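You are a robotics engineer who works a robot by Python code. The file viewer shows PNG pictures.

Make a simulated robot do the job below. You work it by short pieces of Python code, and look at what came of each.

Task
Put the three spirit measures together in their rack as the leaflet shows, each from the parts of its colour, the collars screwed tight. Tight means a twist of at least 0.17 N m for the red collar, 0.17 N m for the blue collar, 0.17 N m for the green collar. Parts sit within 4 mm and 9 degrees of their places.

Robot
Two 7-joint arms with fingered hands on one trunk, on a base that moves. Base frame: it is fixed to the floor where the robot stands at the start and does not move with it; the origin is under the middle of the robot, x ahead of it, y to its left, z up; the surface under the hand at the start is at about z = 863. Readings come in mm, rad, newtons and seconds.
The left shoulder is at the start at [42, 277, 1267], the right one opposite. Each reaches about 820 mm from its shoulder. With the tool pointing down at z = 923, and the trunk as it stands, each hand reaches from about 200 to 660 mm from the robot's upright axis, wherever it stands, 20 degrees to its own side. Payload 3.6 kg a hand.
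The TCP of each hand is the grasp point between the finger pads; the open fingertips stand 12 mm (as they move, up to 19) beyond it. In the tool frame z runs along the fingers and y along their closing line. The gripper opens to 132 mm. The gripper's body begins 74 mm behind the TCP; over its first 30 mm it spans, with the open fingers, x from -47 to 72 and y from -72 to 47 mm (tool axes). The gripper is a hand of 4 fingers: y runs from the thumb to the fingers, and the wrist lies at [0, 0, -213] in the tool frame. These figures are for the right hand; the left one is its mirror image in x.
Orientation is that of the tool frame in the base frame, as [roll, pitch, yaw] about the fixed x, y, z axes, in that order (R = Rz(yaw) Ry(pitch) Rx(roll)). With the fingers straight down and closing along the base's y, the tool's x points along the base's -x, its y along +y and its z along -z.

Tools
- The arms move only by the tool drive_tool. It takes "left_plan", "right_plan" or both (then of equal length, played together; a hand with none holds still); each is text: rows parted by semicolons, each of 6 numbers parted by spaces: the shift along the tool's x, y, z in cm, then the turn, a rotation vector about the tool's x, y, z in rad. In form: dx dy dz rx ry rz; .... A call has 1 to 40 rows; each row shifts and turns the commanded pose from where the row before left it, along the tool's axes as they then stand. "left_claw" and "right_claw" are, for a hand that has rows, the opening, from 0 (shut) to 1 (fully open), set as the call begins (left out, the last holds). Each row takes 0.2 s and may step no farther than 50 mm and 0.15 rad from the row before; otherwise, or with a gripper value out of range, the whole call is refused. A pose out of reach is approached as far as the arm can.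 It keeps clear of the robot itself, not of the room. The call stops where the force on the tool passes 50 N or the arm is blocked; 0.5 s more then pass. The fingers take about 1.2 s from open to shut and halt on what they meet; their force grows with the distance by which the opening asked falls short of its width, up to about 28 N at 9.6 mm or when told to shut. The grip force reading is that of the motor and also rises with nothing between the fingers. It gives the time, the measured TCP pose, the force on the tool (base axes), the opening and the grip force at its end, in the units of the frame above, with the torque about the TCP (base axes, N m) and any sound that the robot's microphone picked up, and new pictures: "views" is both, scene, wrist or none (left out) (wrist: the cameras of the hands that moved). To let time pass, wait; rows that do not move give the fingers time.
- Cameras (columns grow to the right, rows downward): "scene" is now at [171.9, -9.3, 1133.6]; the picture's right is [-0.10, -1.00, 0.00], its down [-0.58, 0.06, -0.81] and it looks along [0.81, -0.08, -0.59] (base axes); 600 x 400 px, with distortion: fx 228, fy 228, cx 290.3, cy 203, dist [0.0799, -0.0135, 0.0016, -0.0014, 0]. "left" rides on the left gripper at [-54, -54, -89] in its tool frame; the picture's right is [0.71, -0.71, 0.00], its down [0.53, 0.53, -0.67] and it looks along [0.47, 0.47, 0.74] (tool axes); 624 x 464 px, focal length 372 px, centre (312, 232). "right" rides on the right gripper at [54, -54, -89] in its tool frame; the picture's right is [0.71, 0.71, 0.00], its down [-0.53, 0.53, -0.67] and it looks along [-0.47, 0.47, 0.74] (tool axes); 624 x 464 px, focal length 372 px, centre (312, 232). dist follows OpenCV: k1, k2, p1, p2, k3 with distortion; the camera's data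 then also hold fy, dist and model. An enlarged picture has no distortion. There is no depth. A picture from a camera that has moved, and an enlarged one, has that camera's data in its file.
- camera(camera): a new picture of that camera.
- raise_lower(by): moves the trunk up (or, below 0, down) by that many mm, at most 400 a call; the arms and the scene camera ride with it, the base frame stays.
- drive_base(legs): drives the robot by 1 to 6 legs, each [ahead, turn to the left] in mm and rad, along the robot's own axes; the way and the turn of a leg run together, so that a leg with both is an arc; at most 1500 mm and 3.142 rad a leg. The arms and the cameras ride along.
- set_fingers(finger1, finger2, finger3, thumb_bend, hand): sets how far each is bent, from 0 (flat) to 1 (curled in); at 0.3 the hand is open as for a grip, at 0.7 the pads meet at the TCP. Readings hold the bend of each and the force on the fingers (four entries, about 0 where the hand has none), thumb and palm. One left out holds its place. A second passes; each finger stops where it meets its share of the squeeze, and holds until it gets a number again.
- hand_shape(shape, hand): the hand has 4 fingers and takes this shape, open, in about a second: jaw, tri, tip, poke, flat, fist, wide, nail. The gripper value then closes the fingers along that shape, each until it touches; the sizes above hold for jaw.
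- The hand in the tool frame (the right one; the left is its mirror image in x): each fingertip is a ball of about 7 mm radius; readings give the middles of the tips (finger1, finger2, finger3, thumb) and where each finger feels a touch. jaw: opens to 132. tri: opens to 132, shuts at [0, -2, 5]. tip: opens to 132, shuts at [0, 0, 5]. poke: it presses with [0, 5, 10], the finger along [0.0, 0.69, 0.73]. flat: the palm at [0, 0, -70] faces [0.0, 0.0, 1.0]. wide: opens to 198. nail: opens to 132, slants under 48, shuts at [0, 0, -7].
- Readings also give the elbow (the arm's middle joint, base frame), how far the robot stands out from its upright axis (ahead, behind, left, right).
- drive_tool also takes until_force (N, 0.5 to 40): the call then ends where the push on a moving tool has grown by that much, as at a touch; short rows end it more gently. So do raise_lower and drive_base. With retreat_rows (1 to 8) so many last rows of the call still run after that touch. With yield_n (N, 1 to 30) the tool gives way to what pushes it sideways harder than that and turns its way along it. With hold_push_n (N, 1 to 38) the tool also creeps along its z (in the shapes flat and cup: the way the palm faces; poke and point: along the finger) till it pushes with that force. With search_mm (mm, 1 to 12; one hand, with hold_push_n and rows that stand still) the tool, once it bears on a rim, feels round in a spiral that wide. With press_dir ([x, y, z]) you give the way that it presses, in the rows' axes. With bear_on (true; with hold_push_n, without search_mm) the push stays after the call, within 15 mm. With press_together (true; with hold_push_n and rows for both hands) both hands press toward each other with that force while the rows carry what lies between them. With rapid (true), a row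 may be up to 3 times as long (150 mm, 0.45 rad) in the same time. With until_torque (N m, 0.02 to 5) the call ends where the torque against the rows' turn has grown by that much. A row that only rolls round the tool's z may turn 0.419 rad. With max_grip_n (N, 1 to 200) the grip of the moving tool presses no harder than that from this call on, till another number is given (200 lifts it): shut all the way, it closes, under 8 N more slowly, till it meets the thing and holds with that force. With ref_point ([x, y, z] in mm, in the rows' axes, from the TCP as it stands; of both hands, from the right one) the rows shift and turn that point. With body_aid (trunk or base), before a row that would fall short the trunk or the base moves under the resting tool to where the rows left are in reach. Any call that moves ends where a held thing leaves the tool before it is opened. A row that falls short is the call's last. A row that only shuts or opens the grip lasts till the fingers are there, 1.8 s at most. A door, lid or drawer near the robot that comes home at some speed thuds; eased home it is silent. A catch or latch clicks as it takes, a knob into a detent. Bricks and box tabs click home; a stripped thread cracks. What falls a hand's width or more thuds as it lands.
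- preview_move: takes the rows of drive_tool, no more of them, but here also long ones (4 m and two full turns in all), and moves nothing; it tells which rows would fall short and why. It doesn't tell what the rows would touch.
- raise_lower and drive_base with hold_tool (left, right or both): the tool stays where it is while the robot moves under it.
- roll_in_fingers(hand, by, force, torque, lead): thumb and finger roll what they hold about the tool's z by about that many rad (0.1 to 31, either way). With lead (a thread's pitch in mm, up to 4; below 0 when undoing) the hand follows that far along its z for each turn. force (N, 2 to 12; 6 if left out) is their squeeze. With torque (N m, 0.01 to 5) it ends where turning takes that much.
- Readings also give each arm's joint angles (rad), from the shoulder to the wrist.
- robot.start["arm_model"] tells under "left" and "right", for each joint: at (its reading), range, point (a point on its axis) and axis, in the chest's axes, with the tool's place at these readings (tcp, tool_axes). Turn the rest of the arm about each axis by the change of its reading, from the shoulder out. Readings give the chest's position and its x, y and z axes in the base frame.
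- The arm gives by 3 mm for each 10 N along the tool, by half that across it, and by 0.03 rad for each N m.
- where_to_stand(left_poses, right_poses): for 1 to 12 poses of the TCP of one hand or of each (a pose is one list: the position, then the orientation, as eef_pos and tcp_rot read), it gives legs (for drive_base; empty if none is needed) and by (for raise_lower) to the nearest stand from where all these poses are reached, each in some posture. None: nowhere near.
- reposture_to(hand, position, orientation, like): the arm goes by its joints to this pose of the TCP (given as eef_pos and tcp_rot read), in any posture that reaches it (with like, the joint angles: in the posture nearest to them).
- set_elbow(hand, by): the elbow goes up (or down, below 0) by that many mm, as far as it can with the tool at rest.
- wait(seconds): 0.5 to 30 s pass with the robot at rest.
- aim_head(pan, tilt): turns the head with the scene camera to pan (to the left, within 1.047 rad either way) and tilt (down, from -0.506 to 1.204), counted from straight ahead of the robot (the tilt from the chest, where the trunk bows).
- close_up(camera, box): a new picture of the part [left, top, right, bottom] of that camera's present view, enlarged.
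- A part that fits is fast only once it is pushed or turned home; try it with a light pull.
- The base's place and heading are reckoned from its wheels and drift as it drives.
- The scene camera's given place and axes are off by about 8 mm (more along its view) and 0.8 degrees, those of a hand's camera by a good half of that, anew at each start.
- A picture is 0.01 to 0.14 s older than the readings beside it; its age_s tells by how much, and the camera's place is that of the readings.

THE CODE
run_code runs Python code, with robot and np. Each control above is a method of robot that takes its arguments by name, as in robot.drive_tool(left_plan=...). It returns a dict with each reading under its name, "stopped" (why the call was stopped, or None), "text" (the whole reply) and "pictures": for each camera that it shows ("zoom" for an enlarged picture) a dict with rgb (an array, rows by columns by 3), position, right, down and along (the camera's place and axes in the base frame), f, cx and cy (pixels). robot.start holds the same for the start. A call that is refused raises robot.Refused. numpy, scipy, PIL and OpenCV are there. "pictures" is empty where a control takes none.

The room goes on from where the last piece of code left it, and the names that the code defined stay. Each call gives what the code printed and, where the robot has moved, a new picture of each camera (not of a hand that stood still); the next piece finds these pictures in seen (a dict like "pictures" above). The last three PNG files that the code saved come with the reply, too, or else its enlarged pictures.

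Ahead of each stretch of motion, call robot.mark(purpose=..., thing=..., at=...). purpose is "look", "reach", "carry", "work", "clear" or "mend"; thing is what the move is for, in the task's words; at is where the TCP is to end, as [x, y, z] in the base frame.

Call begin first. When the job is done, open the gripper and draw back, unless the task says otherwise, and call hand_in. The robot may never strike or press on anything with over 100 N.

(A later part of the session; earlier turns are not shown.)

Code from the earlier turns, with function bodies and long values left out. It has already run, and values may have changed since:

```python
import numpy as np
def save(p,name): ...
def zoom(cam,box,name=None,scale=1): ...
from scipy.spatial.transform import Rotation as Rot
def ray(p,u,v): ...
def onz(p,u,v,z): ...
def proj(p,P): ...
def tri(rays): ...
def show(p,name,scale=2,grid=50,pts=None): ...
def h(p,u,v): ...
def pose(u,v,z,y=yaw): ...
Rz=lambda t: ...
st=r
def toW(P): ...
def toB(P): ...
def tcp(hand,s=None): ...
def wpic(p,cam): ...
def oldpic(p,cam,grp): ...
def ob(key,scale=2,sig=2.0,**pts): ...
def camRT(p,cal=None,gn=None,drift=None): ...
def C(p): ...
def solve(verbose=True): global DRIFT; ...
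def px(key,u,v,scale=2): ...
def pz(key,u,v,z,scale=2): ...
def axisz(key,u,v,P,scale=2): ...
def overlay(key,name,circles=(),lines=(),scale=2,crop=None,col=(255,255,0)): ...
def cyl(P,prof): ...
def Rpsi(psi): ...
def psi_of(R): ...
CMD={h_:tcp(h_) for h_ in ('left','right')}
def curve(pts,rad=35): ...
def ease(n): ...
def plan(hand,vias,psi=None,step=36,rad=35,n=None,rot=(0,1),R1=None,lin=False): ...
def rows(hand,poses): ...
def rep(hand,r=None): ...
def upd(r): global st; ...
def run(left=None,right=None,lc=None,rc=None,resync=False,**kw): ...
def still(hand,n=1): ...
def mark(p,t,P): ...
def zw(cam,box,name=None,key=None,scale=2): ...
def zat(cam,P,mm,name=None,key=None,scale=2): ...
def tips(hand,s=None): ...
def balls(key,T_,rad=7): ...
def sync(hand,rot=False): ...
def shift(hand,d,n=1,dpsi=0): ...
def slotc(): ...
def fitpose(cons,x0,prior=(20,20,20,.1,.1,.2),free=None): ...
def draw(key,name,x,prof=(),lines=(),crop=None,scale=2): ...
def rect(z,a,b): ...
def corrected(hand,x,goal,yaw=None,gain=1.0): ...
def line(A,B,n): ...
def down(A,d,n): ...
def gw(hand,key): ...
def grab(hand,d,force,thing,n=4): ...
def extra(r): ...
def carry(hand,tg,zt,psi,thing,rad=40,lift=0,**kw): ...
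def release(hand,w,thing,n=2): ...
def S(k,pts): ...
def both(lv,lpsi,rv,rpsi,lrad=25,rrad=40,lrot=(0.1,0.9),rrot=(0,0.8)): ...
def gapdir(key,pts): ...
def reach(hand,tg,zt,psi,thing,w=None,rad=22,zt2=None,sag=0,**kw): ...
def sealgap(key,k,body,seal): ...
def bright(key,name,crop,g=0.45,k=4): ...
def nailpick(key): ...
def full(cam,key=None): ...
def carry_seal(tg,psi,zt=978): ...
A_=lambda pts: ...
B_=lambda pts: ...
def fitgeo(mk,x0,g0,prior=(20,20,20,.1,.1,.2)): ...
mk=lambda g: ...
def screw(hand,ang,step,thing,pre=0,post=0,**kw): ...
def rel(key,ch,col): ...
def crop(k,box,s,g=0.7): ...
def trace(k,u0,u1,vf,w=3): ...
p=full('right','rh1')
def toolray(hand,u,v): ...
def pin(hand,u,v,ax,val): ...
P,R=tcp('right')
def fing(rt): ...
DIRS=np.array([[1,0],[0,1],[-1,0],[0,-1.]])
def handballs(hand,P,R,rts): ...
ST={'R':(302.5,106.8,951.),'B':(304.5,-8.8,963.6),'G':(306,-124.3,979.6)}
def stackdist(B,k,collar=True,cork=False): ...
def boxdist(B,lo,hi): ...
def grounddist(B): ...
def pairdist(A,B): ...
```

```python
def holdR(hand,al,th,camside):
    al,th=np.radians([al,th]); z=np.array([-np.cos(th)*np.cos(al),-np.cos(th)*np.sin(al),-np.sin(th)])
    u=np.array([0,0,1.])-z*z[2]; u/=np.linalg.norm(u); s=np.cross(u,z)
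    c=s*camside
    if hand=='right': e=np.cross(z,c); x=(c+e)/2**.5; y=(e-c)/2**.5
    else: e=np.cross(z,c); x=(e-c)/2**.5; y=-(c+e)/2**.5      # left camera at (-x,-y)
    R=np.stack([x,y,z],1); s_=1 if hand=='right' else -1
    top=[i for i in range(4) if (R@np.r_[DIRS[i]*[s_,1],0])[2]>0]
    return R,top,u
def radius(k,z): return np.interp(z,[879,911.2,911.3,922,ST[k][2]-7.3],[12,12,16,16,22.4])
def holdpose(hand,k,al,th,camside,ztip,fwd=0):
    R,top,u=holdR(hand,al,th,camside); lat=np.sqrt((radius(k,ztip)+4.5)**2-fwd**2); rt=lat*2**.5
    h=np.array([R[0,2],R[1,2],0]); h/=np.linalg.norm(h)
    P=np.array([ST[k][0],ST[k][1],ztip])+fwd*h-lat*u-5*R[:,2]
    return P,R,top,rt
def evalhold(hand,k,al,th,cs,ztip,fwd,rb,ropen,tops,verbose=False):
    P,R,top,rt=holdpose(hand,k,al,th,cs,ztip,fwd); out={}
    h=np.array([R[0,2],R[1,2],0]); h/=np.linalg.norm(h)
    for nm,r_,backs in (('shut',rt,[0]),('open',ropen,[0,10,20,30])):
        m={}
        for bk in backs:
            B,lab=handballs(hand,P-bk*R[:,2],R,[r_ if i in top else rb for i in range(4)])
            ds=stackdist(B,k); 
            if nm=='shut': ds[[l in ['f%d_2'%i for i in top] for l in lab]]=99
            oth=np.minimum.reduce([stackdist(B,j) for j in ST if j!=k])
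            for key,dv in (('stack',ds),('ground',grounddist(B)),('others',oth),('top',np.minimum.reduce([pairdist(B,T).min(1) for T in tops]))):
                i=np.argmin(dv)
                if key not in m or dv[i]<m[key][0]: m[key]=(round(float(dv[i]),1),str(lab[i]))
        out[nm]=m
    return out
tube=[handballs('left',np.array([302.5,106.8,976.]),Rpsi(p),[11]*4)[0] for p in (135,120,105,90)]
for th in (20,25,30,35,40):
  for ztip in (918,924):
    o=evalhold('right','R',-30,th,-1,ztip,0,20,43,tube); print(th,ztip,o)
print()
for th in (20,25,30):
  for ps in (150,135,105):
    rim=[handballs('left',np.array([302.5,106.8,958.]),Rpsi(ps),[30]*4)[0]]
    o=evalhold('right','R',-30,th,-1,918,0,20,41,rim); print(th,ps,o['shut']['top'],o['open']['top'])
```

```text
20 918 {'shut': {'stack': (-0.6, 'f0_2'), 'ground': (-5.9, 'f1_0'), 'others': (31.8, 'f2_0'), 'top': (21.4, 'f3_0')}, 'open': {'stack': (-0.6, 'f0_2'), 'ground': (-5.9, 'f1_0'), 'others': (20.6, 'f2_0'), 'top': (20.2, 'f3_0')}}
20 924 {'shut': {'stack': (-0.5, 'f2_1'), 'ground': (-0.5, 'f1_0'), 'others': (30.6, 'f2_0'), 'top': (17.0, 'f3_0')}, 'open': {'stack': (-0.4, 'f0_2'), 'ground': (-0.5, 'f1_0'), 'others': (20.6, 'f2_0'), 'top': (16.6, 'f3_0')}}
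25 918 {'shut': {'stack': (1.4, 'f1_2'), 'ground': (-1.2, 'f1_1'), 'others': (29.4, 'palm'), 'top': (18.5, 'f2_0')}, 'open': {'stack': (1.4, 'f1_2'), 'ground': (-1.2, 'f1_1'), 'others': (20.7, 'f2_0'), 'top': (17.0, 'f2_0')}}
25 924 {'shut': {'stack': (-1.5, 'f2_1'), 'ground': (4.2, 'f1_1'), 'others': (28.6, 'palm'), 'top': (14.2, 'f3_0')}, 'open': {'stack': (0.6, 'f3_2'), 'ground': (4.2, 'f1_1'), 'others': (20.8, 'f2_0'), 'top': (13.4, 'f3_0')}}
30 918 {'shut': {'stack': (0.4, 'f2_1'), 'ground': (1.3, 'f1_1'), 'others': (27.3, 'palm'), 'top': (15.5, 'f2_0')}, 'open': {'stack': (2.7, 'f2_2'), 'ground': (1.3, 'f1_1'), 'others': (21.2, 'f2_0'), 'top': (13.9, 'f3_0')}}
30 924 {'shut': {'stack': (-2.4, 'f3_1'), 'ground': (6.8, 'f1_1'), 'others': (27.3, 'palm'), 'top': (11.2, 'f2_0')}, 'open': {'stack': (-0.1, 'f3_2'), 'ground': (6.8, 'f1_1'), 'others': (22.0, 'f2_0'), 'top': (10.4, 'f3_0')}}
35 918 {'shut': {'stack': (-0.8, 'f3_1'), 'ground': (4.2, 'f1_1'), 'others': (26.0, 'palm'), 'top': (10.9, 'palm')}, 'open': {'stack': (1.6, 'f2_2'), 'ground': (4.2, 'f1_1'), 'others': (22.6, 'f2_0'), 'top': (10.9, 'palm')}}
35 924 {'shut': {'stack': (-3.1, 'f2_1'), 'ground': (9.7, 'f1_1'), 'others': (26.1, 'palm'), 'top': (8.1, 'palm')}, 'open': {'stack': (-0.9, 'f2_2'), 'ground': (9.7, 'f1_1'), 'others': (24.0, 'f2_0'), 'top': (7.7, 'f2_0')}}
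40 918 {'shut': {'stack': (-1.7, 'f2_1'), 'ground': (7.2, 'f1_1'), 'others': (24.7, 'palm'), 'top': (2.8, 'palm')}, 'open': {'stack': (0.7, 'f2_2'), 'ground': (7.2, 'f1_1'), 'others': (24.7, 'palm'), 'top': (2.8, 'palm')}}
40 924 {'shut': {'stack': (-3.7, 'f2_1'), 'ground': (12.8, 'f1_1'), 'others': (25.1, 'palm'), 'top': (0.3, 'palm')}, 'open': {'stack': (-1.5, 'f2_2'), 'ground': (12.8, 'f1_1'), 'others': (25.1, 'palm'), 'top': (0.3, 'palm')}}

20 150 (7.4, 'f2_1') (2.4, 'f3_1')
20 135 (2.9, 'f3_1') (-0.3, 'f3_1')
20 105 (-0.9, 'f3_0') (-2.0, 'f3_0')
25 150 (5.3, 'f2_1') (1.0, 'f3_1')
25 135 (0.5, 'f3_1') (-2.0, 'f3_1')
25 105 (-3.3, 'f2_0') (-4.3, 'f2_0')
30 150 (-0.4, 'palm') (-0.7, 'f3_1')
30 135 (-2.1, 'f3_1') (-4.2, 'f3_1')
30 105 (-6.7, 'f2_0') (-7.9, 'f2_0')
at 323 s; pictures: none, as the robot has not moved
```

```python
def collardist(B,k):
    x,y,zt=ST[k]; r=np.hypot(B[:,0]-x,B[:,1]-y); z=B[:,2]
    d1=np.hypot(np.maximum(0,r-26.3),np.maximum(0,np.abs(z-(zt-0.5))-6.5)); d2=np.hypot(np.maximum(0,r-7),np.maximum(0,np.abs(z-(zt+17))-11))
    return np.minimum(d1,d2)-B[:,3]
def holdpose(hand,k,al,th,camside,ztip,fwd=0,pair='top'):
    R,top,u=holdR(hand,al,th,camside); lat=np.sqrt((radius(k,ztip)+4.5)**2-fwd**2); rt=lat*2**.5
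    h=np.array([R[0,2],R[1,2],0]); h/=np.linalg.norm(h); sg=1 if pair=='top' else -1
    P=np.array([ST[k][0],ST[k][1],ztip])+fwd*h-sg*lat*u-5*R[:,2]
    return P,R,(top if pair=='top' else [i for i in range(4) if i not in top]),rt
def evalhold(hand,k,al,th,cs,ztip,fwd,rb,ropen,tops,pair='top'):
    P,R,act,rt=holdpose(hand,k,al,th,cs,ztip,fwd,pair); m={}
    for nm,r_,backs in (('shut',rt,[0]),('open',ropen,[0,8,16,24,40])):
        for bk in backs:
            B,lab=handballs(hand,P-bk*R[:,2],R,[r_ if i in act else rb for i in range(4)])
            L=[('collar',collardist(B,k)),('ground',grounddist(B)),('others',np.minimum.reduce([stackdist(B,j) for j in ST if j!=k])),('top',np.minimum.reduce([pairdist(B,T).min(1) for T in tops]))]
            if nm=='open': L.append(('pass',stackdist(B,k)))
            for key,dv in L:
                i=np.argmin(dv)
                if key not in m or dv[i]<m[key][0]: m[key]=(round(float(dv[i]),1),str(lab[i]))
    return m
def tops_(hand,k,ps,dz,rt): return [handballs(hand,np.array([ST[k][0],ST[k][1],ST[k][2]+dz]),Rpsi(p),[rt]*4)[0] for p in ps]
for th in (25,30,35):
  for ztip in (918,921):
    print('top',th,ztip,evalhold('right','R',-30,th,-1,ztip,0,18,47,tops_('left','R',(160,150,135),25,11)))
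for th in (0,5,10,15):
  for ztip in (916,921):
   for rb in (55,73):
    print('bot',th,ztip,rb,evalhold('right','R',-30,th,-1,ztip,0,rb,42,tops_('left','R',(165,150,135),25,11),'bot'))
```

```text
top 25 918 {'collar': (1.7, 'f2_1'), 'ground': (-0.4, 'f1_0'), 'others': (20.2, 'f2_0'), 'top': (18.7, 'f3_0'), 'pass': (-0.0, 'f1_2')}
top 25 921 {'collar': (-0.0, 'f2_1'), 'ground': (2.6, 'f1_0'), 'others': (20.4, 'f2_0'), 'top': (16.7, 'f3_1'), 'pass': (-0.0, 'f1_2')}
top 30 918 {'collar': (0.4, 'f2_1'), 'ground': (2.3, 'f1_1'), 'others': (20.9, 'f2_0'), 'top': (15.2, 'f3_0'), 'pass': (1.9, 'f0_2')}
top 30 921 {'collar': (-1.0, 'f2_1'), 'ground': (5.3, 'f1_1'), 'others': (21.4, 'f2_0'), 'top': (13.3, 'f3_0'), 'pass': (1.7, 'f3_2')}
top 35 918 {'collar': (-0.8, 'f3_1'), 'ground': (5.1, 'f1_1'), 'others': (22.6, 'f2_0'), 'top': (10.4, 'palm'), 'pass': (2.3, 'f2_2')}
top 35 921 {'collar': (-1.9, 'f3_1'), 'ground': (8.1, 'f1_1'), 'others': (23.1, 'f2_0'), 'top': (8.6, 'palm'), 'pass': (1.2, 'f2_2')}
bot 0 916 55 {'collar': (15.3, 'f3_2'), 'ground': (9.2, 'f1_0'), 'others': (20.6, 'f2_0'), 'top': (-0.8, 'f3_2'), 'pass': (7.4, 'f0_2')}
bot 0 916 73 {'collar': (21.0, 'f0_2'), 'ground': (9.2, 'f1_0'), 'others': (18.9, 'f2_1'), 'top': (3.3, 'f2_2'), 'pass': (7.4, 'f0_2')}
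bot 0 921 55 {'collar': (16.0, 'f0_2'), 'ground': (14.2, 'f1_0'), 'others': (22.4, 'f2_0'), 'top': (-3.5, 'f3_2'), 'pass': (6.7, 'f0_2')}
bot 0 921 73 {'collar': (16.0, 'f0_2'), 'ground': (14.2, 'f1_0'), 'others': (22.4, 'f2_1'), 'top': (0.0, 'f2_2'), 'pass': (6.7, 'f0_2')}
bot 5 916 55 {'collar': (15.3, 'f2_2'), 'ground': (12.9, 'f1_0'), 'others': (22.7, 'f2_0'), 'top': (-1.0, 'f2_2'), 'pass': (7.4, 'f0_2')}
bot 5 916 73 {'collar': (21.0, 'f0_2'), 'ground': (12.9, 'f1_0'), 'others': (22.5, 'f2_0'), 'top': (1.6, 'f3_1'), 'pass': (7.4, 'f0_2')}
bot 5 921 55 {'collar': (16.0, 'f0_2'), 'ground': (17.9, 'f1_0'), 'others': (25.1, 'f2_0'), 'top': (-3.5, 'f2_2'), 'pass': (6.7, 'f0_2')}
bot 5 921 73 {'collar': (16.0, 'f0_2'), 'ground': (17.9, 'f1_0'), 'others': (25.1, 'f2_0'), 'top': (-1.4, 'f3_1'), 'pass': (6.7, 'f0_2')}
bot 10 916 55 {'collar': (15.4, 'f2_2'), 'ground': (16.7, 'f1_0'), 'others': (25.4, 'f2_0'), 'top': (-1.8, 'f2_1'), 'pass': (7.4, 'f0_2')}
bot 10 916 73 {'collar': (21.0, 'f0_2'), 'ground': (16.7, 'f1_0'), 'others': (25.3, 'f2_0'), 'top': (-0.0, 'f2_1'), 'pass': (7.4, 'f0_2')}
bot 10 921 55 {'collar': (16.0, 'f0_2'), 'ground': (21.7, 'f1_0'), 'others': (27.2, 'palm'), 'top': (-4.4, 'f2_1'), 'pass': (6.7, 'f0_2')}
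bot 10 921 73 {'collar': (16.0, 'f0_2'), 'ground': (21.7, 'f1_0'), 'others': (27.2, 'palm'), 'top': (-3.5, 'f2_1'), 'pass': (6.7, 'f0_2')}
bot 15 916 55 {'collar': (15.6, 'f3_2'), 'ground': (19.4, 'f0_1'), 'others': (25.8, 'palm'), 'top': (-3.2, 'f3_1'), 'pass': (7.4, 'f1_2')}
bot 15 916 73 {'collar': (21.0, 'f0_2'), 'ground': (19.4, 'f0_1'), 'others': (25.8, 'palm'), 'top': (-2.2, 'f2_1'), 'pass': (7.4, 'f1_2')}
bot 15 921 55 {'collar': (16.0, 'f0_2'), 'ground': (24.4, 'f0_1'), 'others': (25.9, 'palm'), 'top': (-5.7, 'f2_1'), 'pass': (6.8, 'f1_2')}
bot 15 921 73 {'collar': (16.0, 'f0_2'), 'ground': (24.4, 'f0_1'), 'others': (25.9, 'palm'), 'top': (-5.5, 'f2_1'), 'pass': (6.8, 'f1_2')}
at 323 s; pictures: none, as the robot has not moved
```

```python
for nm,dz,rt in (('tube',25,11),('rim',6,30)):
  for th in (5,12):
    for rb in (45,55,73,90):
      print(nm,th,rb,[evalhold('right','R',-30,th,-1,916,0,rb,42,tops_('left','R',(p,),dz,rt),'bot')['top'][0] for p in range(150,59,-10)])
print([evalhold('right','R',-30,th,-1,916,0,rb,42,tops_('left','R',(105,),25,11),'bot') for th,rb in ((5,45),(8,55))])
```

```text
tube 5 45 [-2.8, -2.9, -2.2, -0.8, 1.0, 1.0, -0.8, -2.2, -2.9, -2.8]
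tube 5 55 [-1.0, -0.9, -0.2, 1.4, 3.5, 3.5, 1.4, -0.2, -0.9, -1.0]
tube 5 73 [2.5, 1.6, 2.0, 3.4, 5.0, 5.0, 3.4, 2.0, 1.6, 2.5]
tube 5 90 [7.4, 5.8, 4.6, 4.9, 5.5, 5.5, 4.9, 4.6, 5.8, 7.4]
tube 12 45 [-3.8, -4.1, -3.5, -2.5, -0.3, -0.3, -2.5, -3.5, -4.1, -3.8]
tube 12 55 [-1.9, -2.4, -2.0, -1.0, 0.5, 0.5, -1.0, -2.0, -2.4, -1.9]
tube 12 73 [0.1, -0.7, -0.9, -0.9, -0.0, -0.0, -0.9, -0.9, -0.7, 0.1]
tube 12 90 [3.5, 1.0, -0.2, -0.6, 1.5, 1.5, -0.6, -0.2, 1.0, 3.5]
rim 5 45 [-7.8, -11.5, -13.5, -17.4, -15.9, -15.9, -17.4, -13.5, -11.5, -7.8]
rim 5 55 [-11.0, -15.0, -15.6, -16.7, -14.4, -14.4, -16.7, -15.6, -15.0, -11.0]
rim 5 73 [-16.9, -16.5, -18.1, -15.8, -15.2, -15.2, -15.8, -18.1, -16.5, -16.9]
rim 5 90 [-3.2, -5.1, -9.6, -12.8, -12.0, -12.0, -12.8, -9.6, -5.1, -3.2]
rim 12 45 [-10.7, -11.3, -13.9, -17.1, -17.7, -17.7, -17.1, -13.9, -11.3, -10.7]
rim 12 55 [-14.1, -13.7, -15.7, -17.8, -17.6, -17.6, -17.8, -15.7, -13.7, -14.1]
rim 12 73 [-16.5, -18.6, -18.4, -18.8, -18.4, -18.4, -18.8, -18.4, -18.6, -16.5]
rim 12 90 [-6.0, -10.2, -14.3, -16.2, -17.3, -17.3, -16.2, -14.3, -10.2, -6.0]
[{'collar': (5.6, 'f2_2'), 'ground': (12.9, 'f1_0'), 'others': (23.2, 'f2_0'), 'top': (1.9, 'f3_2'), 'pass': (5.6, 'f2_2')}, {'collar': (15.3, 'f3_2'), 'ground': (15.2, 'f1_0'), 'others': (24.3, 'f2_0'), 'top': (4.0, 'f3_1'), 'pass': (7.4, 'f0_2')}]
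at 323 s; pictures: none, as the robot has not moved
```

```python
_f0=fing
def fing(rt):
    if rt>100:
        J1=np.array([34,-74.]); e=np.array([71,55.])/90; return J1,J1+44.5*e,J1+73.5*e,J1+90*e
    return _f0(rt)
for th in (0,5,10,15):
    print('rim',th,[evalhold('right','R',-30,th,-1,916,0,105,42,tops_('left','R',(p,),6,30),'bot')['top'] for p in range(150,59,-15)])
print(evalhold('right','R',-30,8,-1,916,0,105,42,tops_('left','R',(150,),6,30),'bot'))
for th in (5,10):
    P,R,act,rt=holdpose('right','R',-30,th,-1,916,0,'bot'); print(P,act,rt)
```

```text
rim 0 [(17.4, 'palm'), (7.2, 'f3_1'), (-0.2, 'f3_1'), (-2.7, 'f3_0'), (-0.2, 'f2_1'), (7.2, 'f2_1'), (17.4, 'palm')]
rim 5 [(9.8, 'palm'), (2.4, 'f3_1'), (-4.7, 'f3_1'), (-7.7, 'f3_0'), (-4.7, 'f2_1'), (2.4, 'f2_1'), (9.8, 'palm')]
rim 10 [(2.5, 'palm'), (-2.1, 'f3_1'), (-8.8, 'f3_1'), (-11.6, 'f3_0'), (-8.8, 'f2_1'), (-2.1, 'f2_1'), (2.5, 'palm')]
rim 15 [(-4.0, 'palm'), (-6.9, 'f3_1'), (-13.2, 'f3_0'), (-14.8, 'f3_0'), (-13.2, 'f2_0'), (-6.9, 'f2_1'), (-4.0, 'palm')]
{'collar': (21.0, 'f0_2'), 'ground': (15.2, 'f1_0'), 'others': (23.2, 'f2_0'), 'top': (5.3, 'palm'), 'pass': (7.4, 'f0_2')}
[305.27 105.2  936.86] [0, 1] 28.99137802864845
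[303.68 106.12 937.06] [0, 1] 28.99137802864845
at 323 s; pictures: none, as the robot has not moved
```

```python
HP={'G':(38,15),'B':(38,8),'R':(65,2)}
for k,(al,th) in HP.items():
    P,R,act,rt=holdpose('left',k,al,th,1,917,0,'bot')
    print(k,P,act,'wrist',P-213*R[:,2],'reach %.0f'%np.linalg.norm(P-248*R[:,2]-[41,277,1266]))
    print('  ',evalhold('left',k,al,th,1,917,0,105,42,tops_('right',k,(al,),6,30),'bot'))
    print('  ',[evalhold('left',k,al,th,1,917,0,105,42,tops_('right',k,(al+p,),6,30),'bot')['top'][0] for p in (0,10,20,30,45)])
zat('right',np.array([451.5,-107.5,885]),48,'a.png','r80',2)
print(gw('right','r80'))
```

```text
G [ 305.62 -124.59  938.1 ] [0, 1] wrist [467.75   2.07 993.22] reach 583
   {'collar': (22.3, 'f3_0'), 'ground': (20.4, 'f1_1'), 'others': (16.1, 'palm'), 'top': (-0.4, 'f3_1'), 'pass': (7.2, 'f0_2')}
   [-0.4, -3.4, -5.2, -6.3, -4.6]
B [306.15  -7.51 938.  ] [0, 1] wrist [472.37 122.35 967.64] reach 561
   {'collar': (31.8, 'f2_0'), 'ground': (16.2, 'f1_0'), 'others': (18.0, 'palm'), 'top': (5.3, 'f3_1'), 'pass': (7.1, 'f0_2')}
   [5.3, -1.4, -5.6, -7.5, -5.9]
R [304.31 110.68 937.66] [0, 1] wrist [394.27 303.61 945.1 ] reach 491
   {'collar': (20.0, 'f0_2'), 'ground': (11.6, 'f1_0'), 'others': (83.4, 'f0_2'), 'top': (13.9, 'palm'), 'pass': (7.1, 'f1_2')}
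   [13.9, 8.6, 2.8, -1.8, -5.0]
[ 447.81 -107.46  906.92]
at 323 s; pictures: a.png
```

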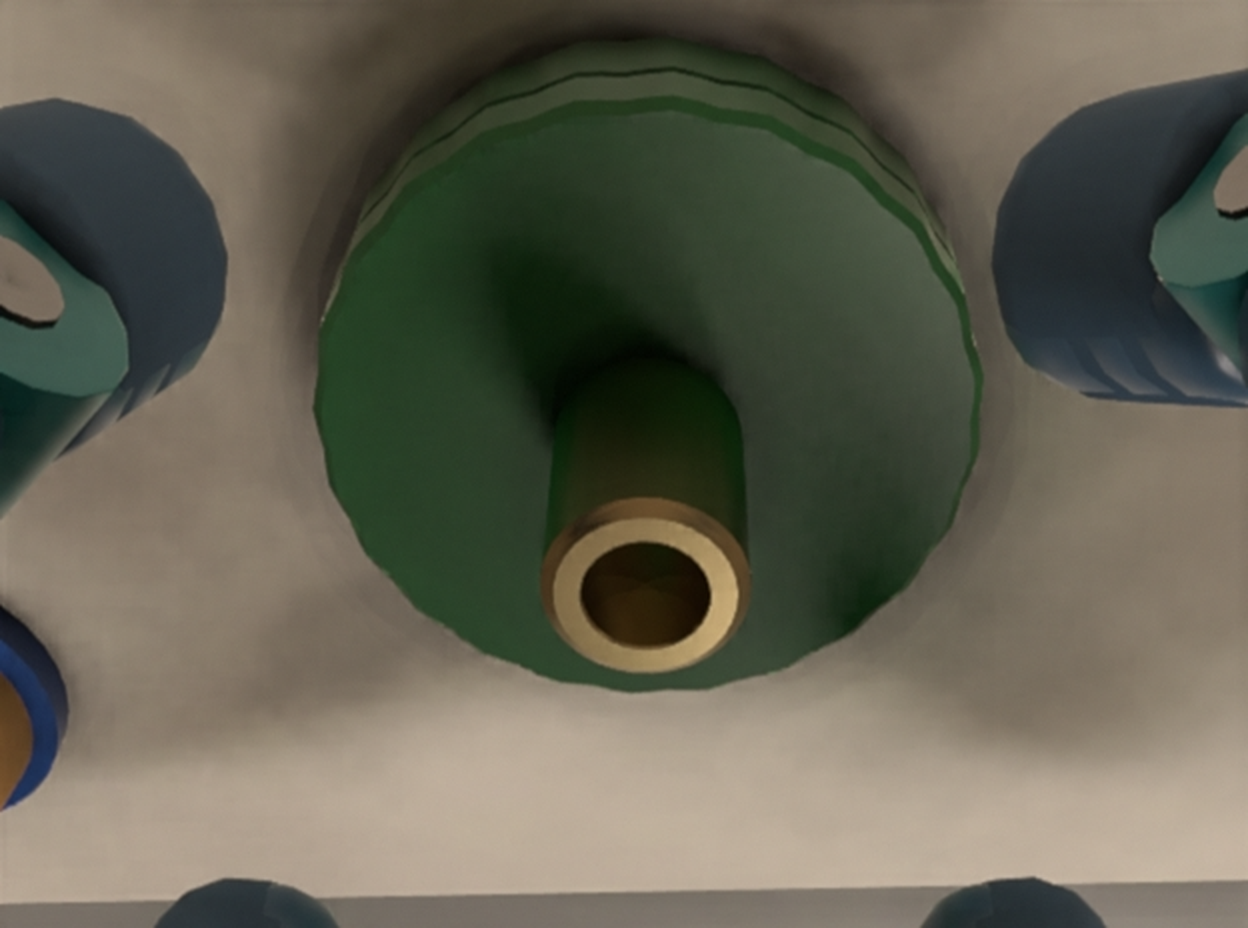

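```python
def fmt(m): return ' '.join('%s %.0f(%s)'%(k,v[0],v[1]) for k,v in m.items())
for k in 'GB':
  al=40
  for th in (0,5,10):
    for zt in (916,):
      P,R,_,_=holdpose('left',k,al,th,1,zt,0,'bot')
      print(k,'wide',th,zt,'reach %.0f'%np.linalg.norm(P-248*R[:,2]-[41,277,1266]),fmt(evalhold('left',k,al,th,1,zt,0,105,42,tops_('right',k,(al-10,al,al+10),6,30),'bot')))
  for th in (15,22,30):
    for zt in ((932,940) if k=='G' else (924,930)):
      P,R,_,_=holdpose('left',k,al,th,1,zt,0,'top')
      for rb in (20,33):
        print(k,'top',th,zt,rb,'reach %.0f'%np.linalg.norm(P-248*R[:,2]-[41,277,1266]),fmt(evalhold('left',k,al,th,1,zt,0,rb,46,tops_('right',k,(al-10,al,al+10),6,30),'top')))
```

```text
G wide 0 916 reach 613 collar 34(f2_0) ground 9(f1_0) others 10(f2_0) top 10(f2_2) pass 7(f1_2)
G wide 5 916 reach 601 collar 30(f2_0) ground 13(f1_0) others 15(f2_0) top 5(f2_2) pass 7(f0_2)
G wide 10 916 reach 588 collar 26(f3_0) ground 17(f1_0) others 14(palm) top 1(f3_1) pass 7(f0_2)
G top 15 932 20 reach 592 collar 15(f3_1) ground 2(f1_0) others 10(f2_0) top 13(f2_1) pass -2(f0_2)
G top 15 932 33 reach 592 collar 15(f3_1) ground -2(f1_0) others 10(f2_0) top 13(f2_1) pass 7(f2_2)
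G top 15 940 20 reach 588 collar 10(f2_1) ground 9(f1_0) others 13(f2_0) top 7(f2_1) pass -2(f0_2)
G top 15 940 33 reach 588 collar 10(f2_1) ground 5(f1_0) others 13(f2_0) top 7(f2_1) pass 6(f2_2)
G top 22 932 20 reach 575 collar 13(f2_1) ground 9(f1_0) others 14(f2_0) top 10(f2_1) pass 0(f1_2)
G top 22 932 33 reach 575 collar 13(f2_1) ground 3(f1_1) others 14(f2_0) top 10(f2_1) pass 7(f2_2)
G top 22 940 20 reach 572 collar 9(f2_1) ground 16(f1_0) others 15(palm) top 5(f2_1) pass -0(f1_2)
G top 22 940 33 reach 572 collar 9(f2_1) ground 10(f1_1) others 15(palm) top 5(f2_1) pass 6(f2_2)
G top 30 932 20 reach 557 collar 10(f2_0) ground 14(f1_1) others 14(palm) top 6(palm) pass 4(f0_2)
G top 30 932 33 reach 557 collar 10(f2_0) ground 8(f1_1) others 14(palm) top 6(palm) pass 6(f2_2)
G top 30 940 20 reach 554 collar 6(f2_1) ground 21(f1_1) others 14(palm) top 2(f2_1) pass 1(f0_2)
G top 30 940 33 reach 554 collar 6(f2_1) ground 15(f1_1) others 14(palm) top 2(f2_1) pass 6(f2_2)
B wide 0 916 reach 577 collar 34(f0_2) ground 9(f1_0) others 16(palm) top 8(f3_2) pass 7(f1_2)
B wide 5 916 reach 563 collar 33(f2_0) ground 13(f1_0) others 15(palm) top 2(f2_1) pass 7(f0_2)
B wide 10 916 reach 550 collar 30(f2_0) ground 17(f1_0) others 15(palm) top -4(f3_1) pass 7(f0_2)
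B top 15 924 20 reach 557 collar 9(f2_1) ground -5(f1_0) others 12(f2_0) top 6(f2_1) pass -2(f1_2)
B top 15 924 33 reach 557 collar 9(f2_1) ground -9(f1_0) others 12(f2_0) top 6(f2_1) pass 6(f1_2)
B top 15 930 20 reach 555 collar 6(f2_1) ground 0(f1_0) others 14(f2_0) top 2(f2_1) pass -2(f0_2)
B top 15 930 33 reach 555 collar 6(f2_1) ground -4(f1_0) others 14(f2_0) top 2(f2_1) pass 6(f2_2)
B top 22 924 20 reach 538 collar 7(f2_1) ground 2(f1_0) others 16(palm) top 4(f2_1) pass 0(f0_2)
B top 22 924 33 reach 538 collar 7(f2_1) ground -4(f1_1) others 16(palm) top 4(f2_1) pass 6(f3_2)
B top 22 930 20 reach 536 collar 4(f2_1) ground 6(f1_0) others 16(palm) top -0(f2_1) pass 1(f1_2)
B top 22 930 33 reach 536 collar 4(f2_1) ground 1(f1_1) others 16(palm) top -0(f2_1) pass 6(f2_1)
B top 30 924 20 reach 516 collar 4(f2_1) ground 7(f1_1) others 14(palm) top 1(f2_1) pass 4(f1_2)
B top 30 924 33 reach 516 collar 4(f2_1) ground 1(f1_1) others 14(palm) top 1(f2_1) pass 6(f2_1)
B top 30 930 20 reach 514 collar 2(f2_1) ground 12(f1_1) others 16(palm) top -3(f2_1) pass 4(f1_2)
B top 30 930 33 reach 514 collar 2(f2_1) ground 6(f1_1) others 16(palm) top -3(f2_1) pass 4(f2_2)
at 323 s; pictures: none, as the robot has not moved
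```

```python
HP={'G':(40,3,943),'B':(40,2,928),'R':(75,2,917)}
HOLD={}
for k,(al,th,zt) in HP.items():
    P,R,act,rt=holdpose('left',k,al,th,1,zt,-2,'bot'); HOLD[k]=(P,R)
    print(k,P,act,'rt %.1f'%rt,'reach %.0f'%np.linalg.norm(P-248*R[:,2]-[41,277,1266]),fmt(evalhold('left',k,al,th,1,zt,-2,105,45,tops_('right',k,(al,),6,30),'bot')))
    print('  ',[evalhold('left',k,al,th,1,zt,-2,105,45,tops_('right',k,(al+p,),6,30),'bot')['top'][0] for p in (0,10,20,30,45)])
def silr(key,hand,u,v):
    P,R=tcp(hand); o,d=px(key,u,v,2); o=R.T@(o-P); d=R.T@d; t=-(o[:2]@d[:2])/(d[:2]@d[:2]); Q=o+t*d; return np.linalg.norm(Q[:2]).round(1),Q
print(silr('sh1','right',398,30),silr('sh1','right',988,10),silr('sh2','left',729,60),silr('sh2','left',5,90))
def slerp_path(hand,keys,ns):
    out=[]; A=CMD[hand]
    for B,n in zip(keys,ns): out+=line(A,B,n); A=B
    return out
sync('left',rot=True)
Rw=holdR('left',40,30,1)[0]; PG,RG=HOLD['G']
keys=[(CMD['left'][0]+[0,0,60],CMD['left'][1]),(np.array([360,130,1030.]),Rpsi(-90)),(np.array([390,60,1020.]),Rw),(PG-40*RG[:,2],RG),(PG,RG)]
for i in range(3,6):
    pl_=slerp_path('left',keys[:i],[1,4,4,3,2]); print(i,robot.preview_move(left_plan=rows('left',pl_))['text'])
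```

```text
G [ 310.43 -120.58  966.32] [0, 1] rt 32.6 reach 591 collar 23(f0_2) ground 40(f1_0) others 16(palm) top 14(palm) pass 7(f0_2)
   [14.1, 9.0, 3.4, -1.2, -4.7]
B [309.28  -4.79 949.69] [0, 1] rt 30.4 reach 565 collar 22(f0_2) ground 23(f1_0) others 17(palm) top 16(palm) pass 9(f0_2)
   [15.9, 10.0, 4.1, -0.3, -3.5]
R [304.13 112.87 937.56] [0, 1] rt 28.9 reach 464 collar 20(f0_2) ground 11(f1_0) others 89(f0_2) top 16(palm) pass 10(f0_2)
   [15.8, 10.2, 4.3, -0.1, -3.6]
(np.float64(42.3), array([-22.22, -35.94, -77.54])) (np.float64(40.7), array([ 11.84,  38.9 , -89.92])) (np.float64(42.5), array([ 10.03,  41.32, -78.94])) (np.float64(39.5), array([-25.2 , -30.46, -90.35]))
3 every row is in reach
left fingertips at the last pose, as now bent (base frame): [[664.0, 32.0, 991.0], [651.0, 72.0, 991.0], [631.0, 65.0, 1027.0], [645.0, 26.0, 1027.0]]
4 every row is in reach
left fingertips at the last pose, as now bent (base frame): [[554.0, -98.0, 939.0], [540.0, -58.0, 939.0], [538.0, -59.0, 980.0], [552.0, -98.0, 980.0]]
5 every row is in reach
left fingertips at the last pose, as now bent (base frame): [[516.0, -111.0, 937.0], [502.0, -71.0, 936.0], [500.0, -72.0, 978.0], [514.0, -111.0, 978.0]]
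at 323 s; pictures: scene
```

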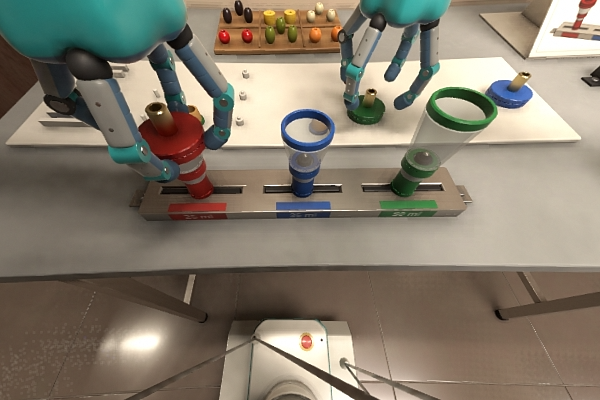

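```python
xk=fitpose([('r80','c',(12,26.2),[(313,405),(984,380),(645,692),(650,97)]),('r80','c',(0,26.2),[(650,40)]),('r80','c',(34.5,4.4),[(581,595),(711,595),(646,542),(646,648)]),('r80','c',(33.5,7),[(541,585),(751,585),(646,498)])],[451.5,-107.5,866.6,0,0,0],prior=(20,20,1,.003,.003,.1))
d=xk[:3]-gw('right','r80'); print(d)
import re
def cmdpose(hand):
    "where the robot's commanded pose lies (from a preview of no motion)"
    t=robot.preview_move(**{hand+'_plan':'0 0 0 0 0 0'})['text']; L=[l for l in t.split('\n') if l.startswith(hand+' fingertips')][0]
    F=np.array(eval(L.split(': ')[1])); P,R=tcp(hand); ft=np.array(st[hand+'_fingertips'])
    return np.mean([toW(f)-R@q for f,q in zip(F,ft)],0)
print(cmdpose('left'),tcp('left')[0],cmdpose('right'),tcp('right')[0],CMD['right'][0])
```

```text
pose [ 451.61 -109.33  868.27] deg [-0.02  0.07 -0.35] res mm [ 0.15  0.23 -0.12 -0.06 -0.27  0.18  0.15  0.02  0.12  0.46  0.41  0.29]
[  3.8   -1.87 -38.65]
[302.06 107.28 942.83] [301.39 106.01 951.7 ] [ 449.7  -106.28  914.13] [ 448.58 -107.61  913.1 ] [ 451.5 -107.5  914. ]
at 323 s; pictures: scene
```

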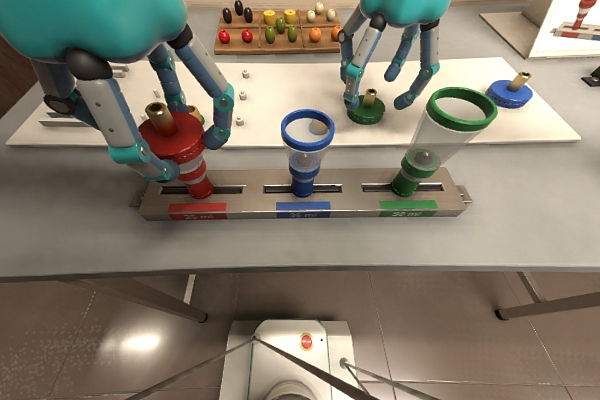

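```python
CMD['left']=(cmdpose('left'),tcp('left')[1])
b=shift('right',[3.5,-1.5,-31],3)
a=shift('left',[0,0,9],1); a=a*3
mark('reach','green collar',b[-1][0])
r=run(left=a,right=b,lc=66,rc=64)
full('right','r81'); g=gw('right','r81'); print(g)
zat('right',np.array([451.5,-107.5,885]),48,'a.png','r81',1.5)
```

```text
left t=323.9 tcp [302.58 106.24 951.8 ] psi -174.5 tilt [-0.31  0.23] err [ 0.53 -1.03 -0.03] F [ 0.66  0.79 -0.1 ] Tq [0.02, 0.02, -0.02] w 65.2 g 0.1 ff [0.0, 0.1, 0.0, 0.1, 0.0, 0.0] q7 -2.808
right t=323.9 tcp [ 454.69 -107.65  881.8 ] psi 135.0 tilt [-0.06  0.02] err [-0.31  1.35 -1.2 ] F [-0.24  0.34  0.2 ] Tq [0.01, 0.0, 0.02] w 63.8 g 0.1 ff [0.0, 0.0, 0.0, 0.0, 0.1, 0.0] q7 0.435
[ 454.66 -107.68  875.43]
at 324 s; pictures: scene, right, left, a.png
```

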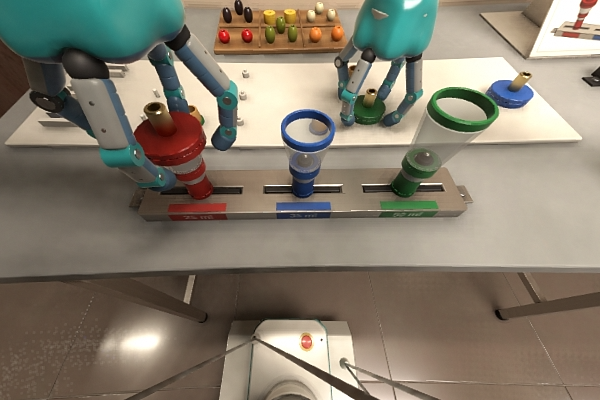

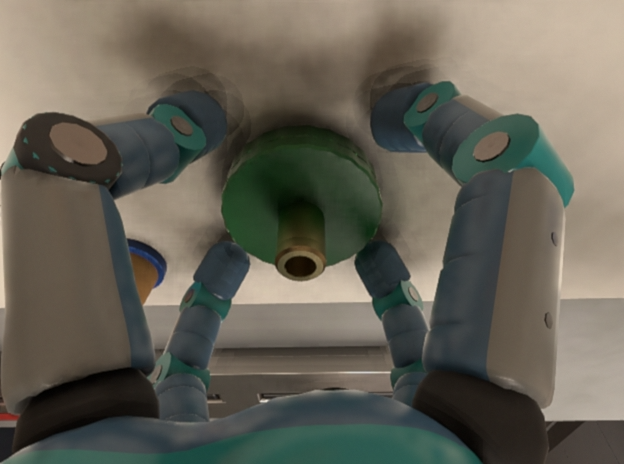

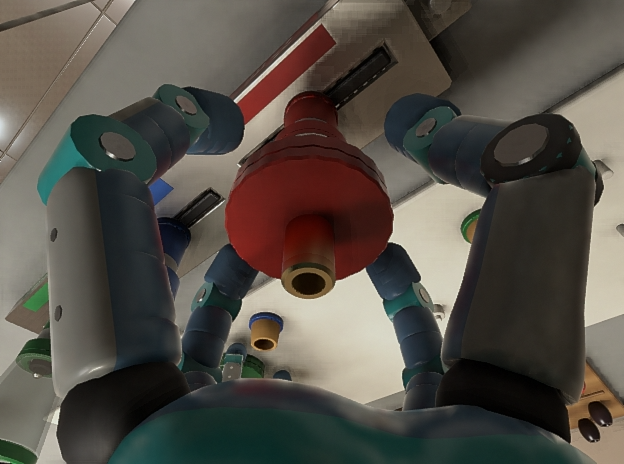

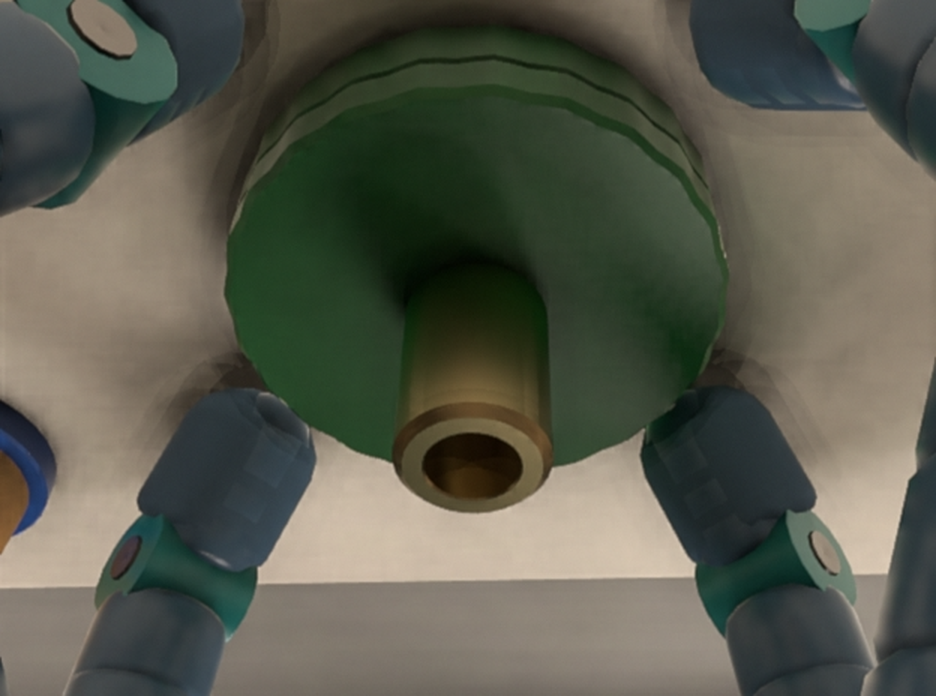

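```python
P0,R0=CMD['left']
a=line(CMD['left'],(P0+[0,0,45],R0),2); a+=line(a[-1],(P0+[10,4,68],Rpsi(-150)),3)
b=shift('right',[-1.5,0,-0.5])*5
mark('reach','green collar',b[-1][0])
r=run(left=a,right=b,rc=0,max_grip_n=6)
assert r['right_gripper_force']>4 and 44<r['right_width']<53
sync('right'); Pr=CMD['right'][0]
b=plan('right',[[Pr[0],Pr[1],1018],[306,-124.3,1018],[306,-124.3,1003]],psi=225,rad=35,rot=(0.1,0.9),n=19)
a=slerp_path('left',[(np.array([350,110,1030.]),Rpsi(-95)),(np.array([390,60,1020.]),Rw)],[7,12])
pv=robot.preview_move(left_plan=rows('left',a),right_plan=rows('right',b))['text']; print(pv,psi_of(b[5][1]))
assert 'every row is in reach' in pv
mark('carry','green collar',b[-1][0])
r=run(left=a,right=b)
zat('right',np.array([306,-124.3,985]),44,'a.png','r82',2)
zat('scene',np.array([306,-124.3,980]),52,'b.png','s82',2)
print(gw('right','r82'),st['left_joint angles'])
```

```text
left t=325.4 tcp [ 312.72  110.83 1020.1 ] psi -149.9 tilt [-0.05  0.08] err [ 0.66 -0.44  0.27] F [-0.14  1.23 -0.4 ] Tq [0.02, -0.03, 0.02] w 66.4 g 0.1 ff [0.1, 0.0, 0.0, 0.0, 0.0, 0.1] q7 -2.442
right t=325.4 tcp [ 453.19 -108.75  881.9 ] psi 135.0 tilt [-0.06  0.02] err [-0.31  0.25 -0.6 ] F [ 0.08  0.35 -0.7 ] Tq [0.03, 0.02, 0.02] w 48.5 g 6.1 ff [4.8, 5.0, 5.2, 0.0, 5.0, 0.1] q7 0.442
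every row is in reach
left fingertips at the last pose, as now bent (base frame): [[668.0, 25.0, 993.0], [650.0, 79.0, 993.0], [624.0, 69.0, 1042.0], [641.0, 16.0, 1043.0]]
right fingertips at the last pose, as now bent (base frame): [[532.0, -80.0, 998.0], [518.0, -120.0, 998.0], [477.0, -105.0, 998.0], [492.0, -64.0, 998.0]] 156.83823529411762
Traceback (most recent call last):
  File "code171", line 13, in <module>
    r=run(left=a,right=b)
  File "code15", line 55, in run
    r=robot.drive_tool(**a); upd(r)
Refused: row 8 steps farther than a row can; nothing moved
at 325 s; pictures: scene, right, left
```

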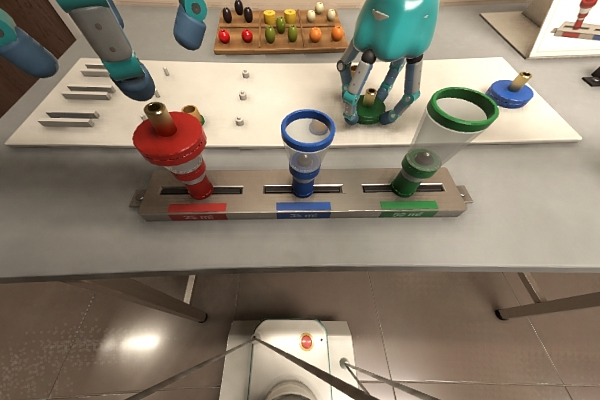

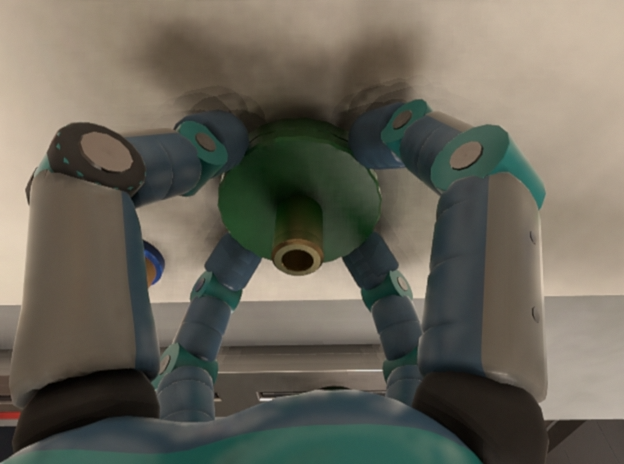

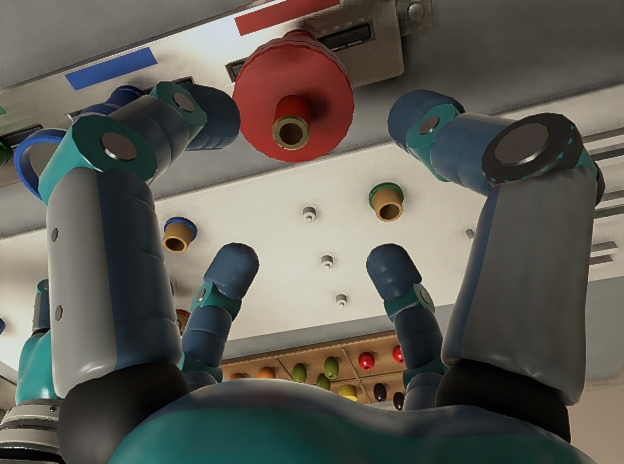

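```python
def maxstep(hand,pl):
    A=[CMD[hand]]+list(pl); return max(np.linalg.norm(p[0]-q[0]) for p,q in zip(A,A[1:])),max(Rot.from_matrix(p[1].T@q[1]).magnitude() for p,q in zip(A,A[1:]))
a=line(CMD['left'],(np.array([390,60,1020.]),Rw),20); print(maxstep('left',a),maxstep('right',b))
print([ (round(psi_of(p[1])),np.round(p[1][:,2],2)) for p in a[::4]])
b=plan('right',[[Pr[0],Pr[1],1018],[306,-124.3,1018],[306,-124.3,1003]],psi=225,rad=35,rot=(0.1,0.9),n=20)
pv=robot.preview_move(left_plan=rows('left',a),right_plan=rows('right',b))['text']; print(pv)
assert 'every row is in reach' in pv
mark('carry','green collar',b[-1][0])
r=run(left=a,right=b)
zat('right',np.array([306,-124.3,985]),44,'a.png','r82',2)
zat('scene',np.array([306,-124.3,980]),52,'b.png','s82',2)
print(gw('right','r82'),st['left_joint angles'])
```

```text
(np.float64(4.664754232912871), 0.1307340318816408) (np.float64(16.51910564684465), 0.11549972991138965)
[(-144, array([-0.06,  0.03, -1.  ])), (-117, array([-0.31,  0.09, -0.94])), (-91, array([-0.55,  0.03, -0.83])), (-66, array([-0.7 , -0.15, -0.7 ])), (-43, array([-0.73, -0.38, -0.57]))]
every row is in reach
left fingertips at the last pose, as now bent (base frame): [[668.0, 25.0, 993.0], [650.0, 79.0, 993.0], [624.0, 69.0, 1042.0], [642.0, 16.0, 1042.0]]
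right fingertips at the last pose, as now bent (base frame): [[532.0, -80.0, 998.0], [517.0, -120.0, 998.0], [476.0, -105.0, 998.0], [492.0, -64.0, 998.0]]
left t=329.8 tcp [ 391.04   57.62 1018.3 ] psi -23.5 tilt [-38.04 -31.83] err [ 1.04 -2.38 -1.7 ] F [-0.38  0.71 -0.3 ] Tq [-0.02, 0.02, -0.01] w 66.4 g 0.0 ff [0.0, 0.0, 0.1, 0.0, 0.0, 0.0] q7 -1.084
right t=329.8 tcp [ 305.19 -124.27 1004.3 ] psi -135.1 tilt [0.02 0.31] err [-0.81  0.03  1.3 ] F [-0.09 -0.04 -1.1 ] Tq [0.02, -0.04, 0.02] w 48.2 g 6.2 ff [4.9, 5.3, 5.4, 0.0, 5.2, 0.0] q7 -0.614
[ 305.48 -123.83  997.6 ] [1.377, 0.649, -1.564, 1.276, -0.466, 1.381, -1.084]
at 330 s; pictures: scene, right, left, a.png, b.png
```

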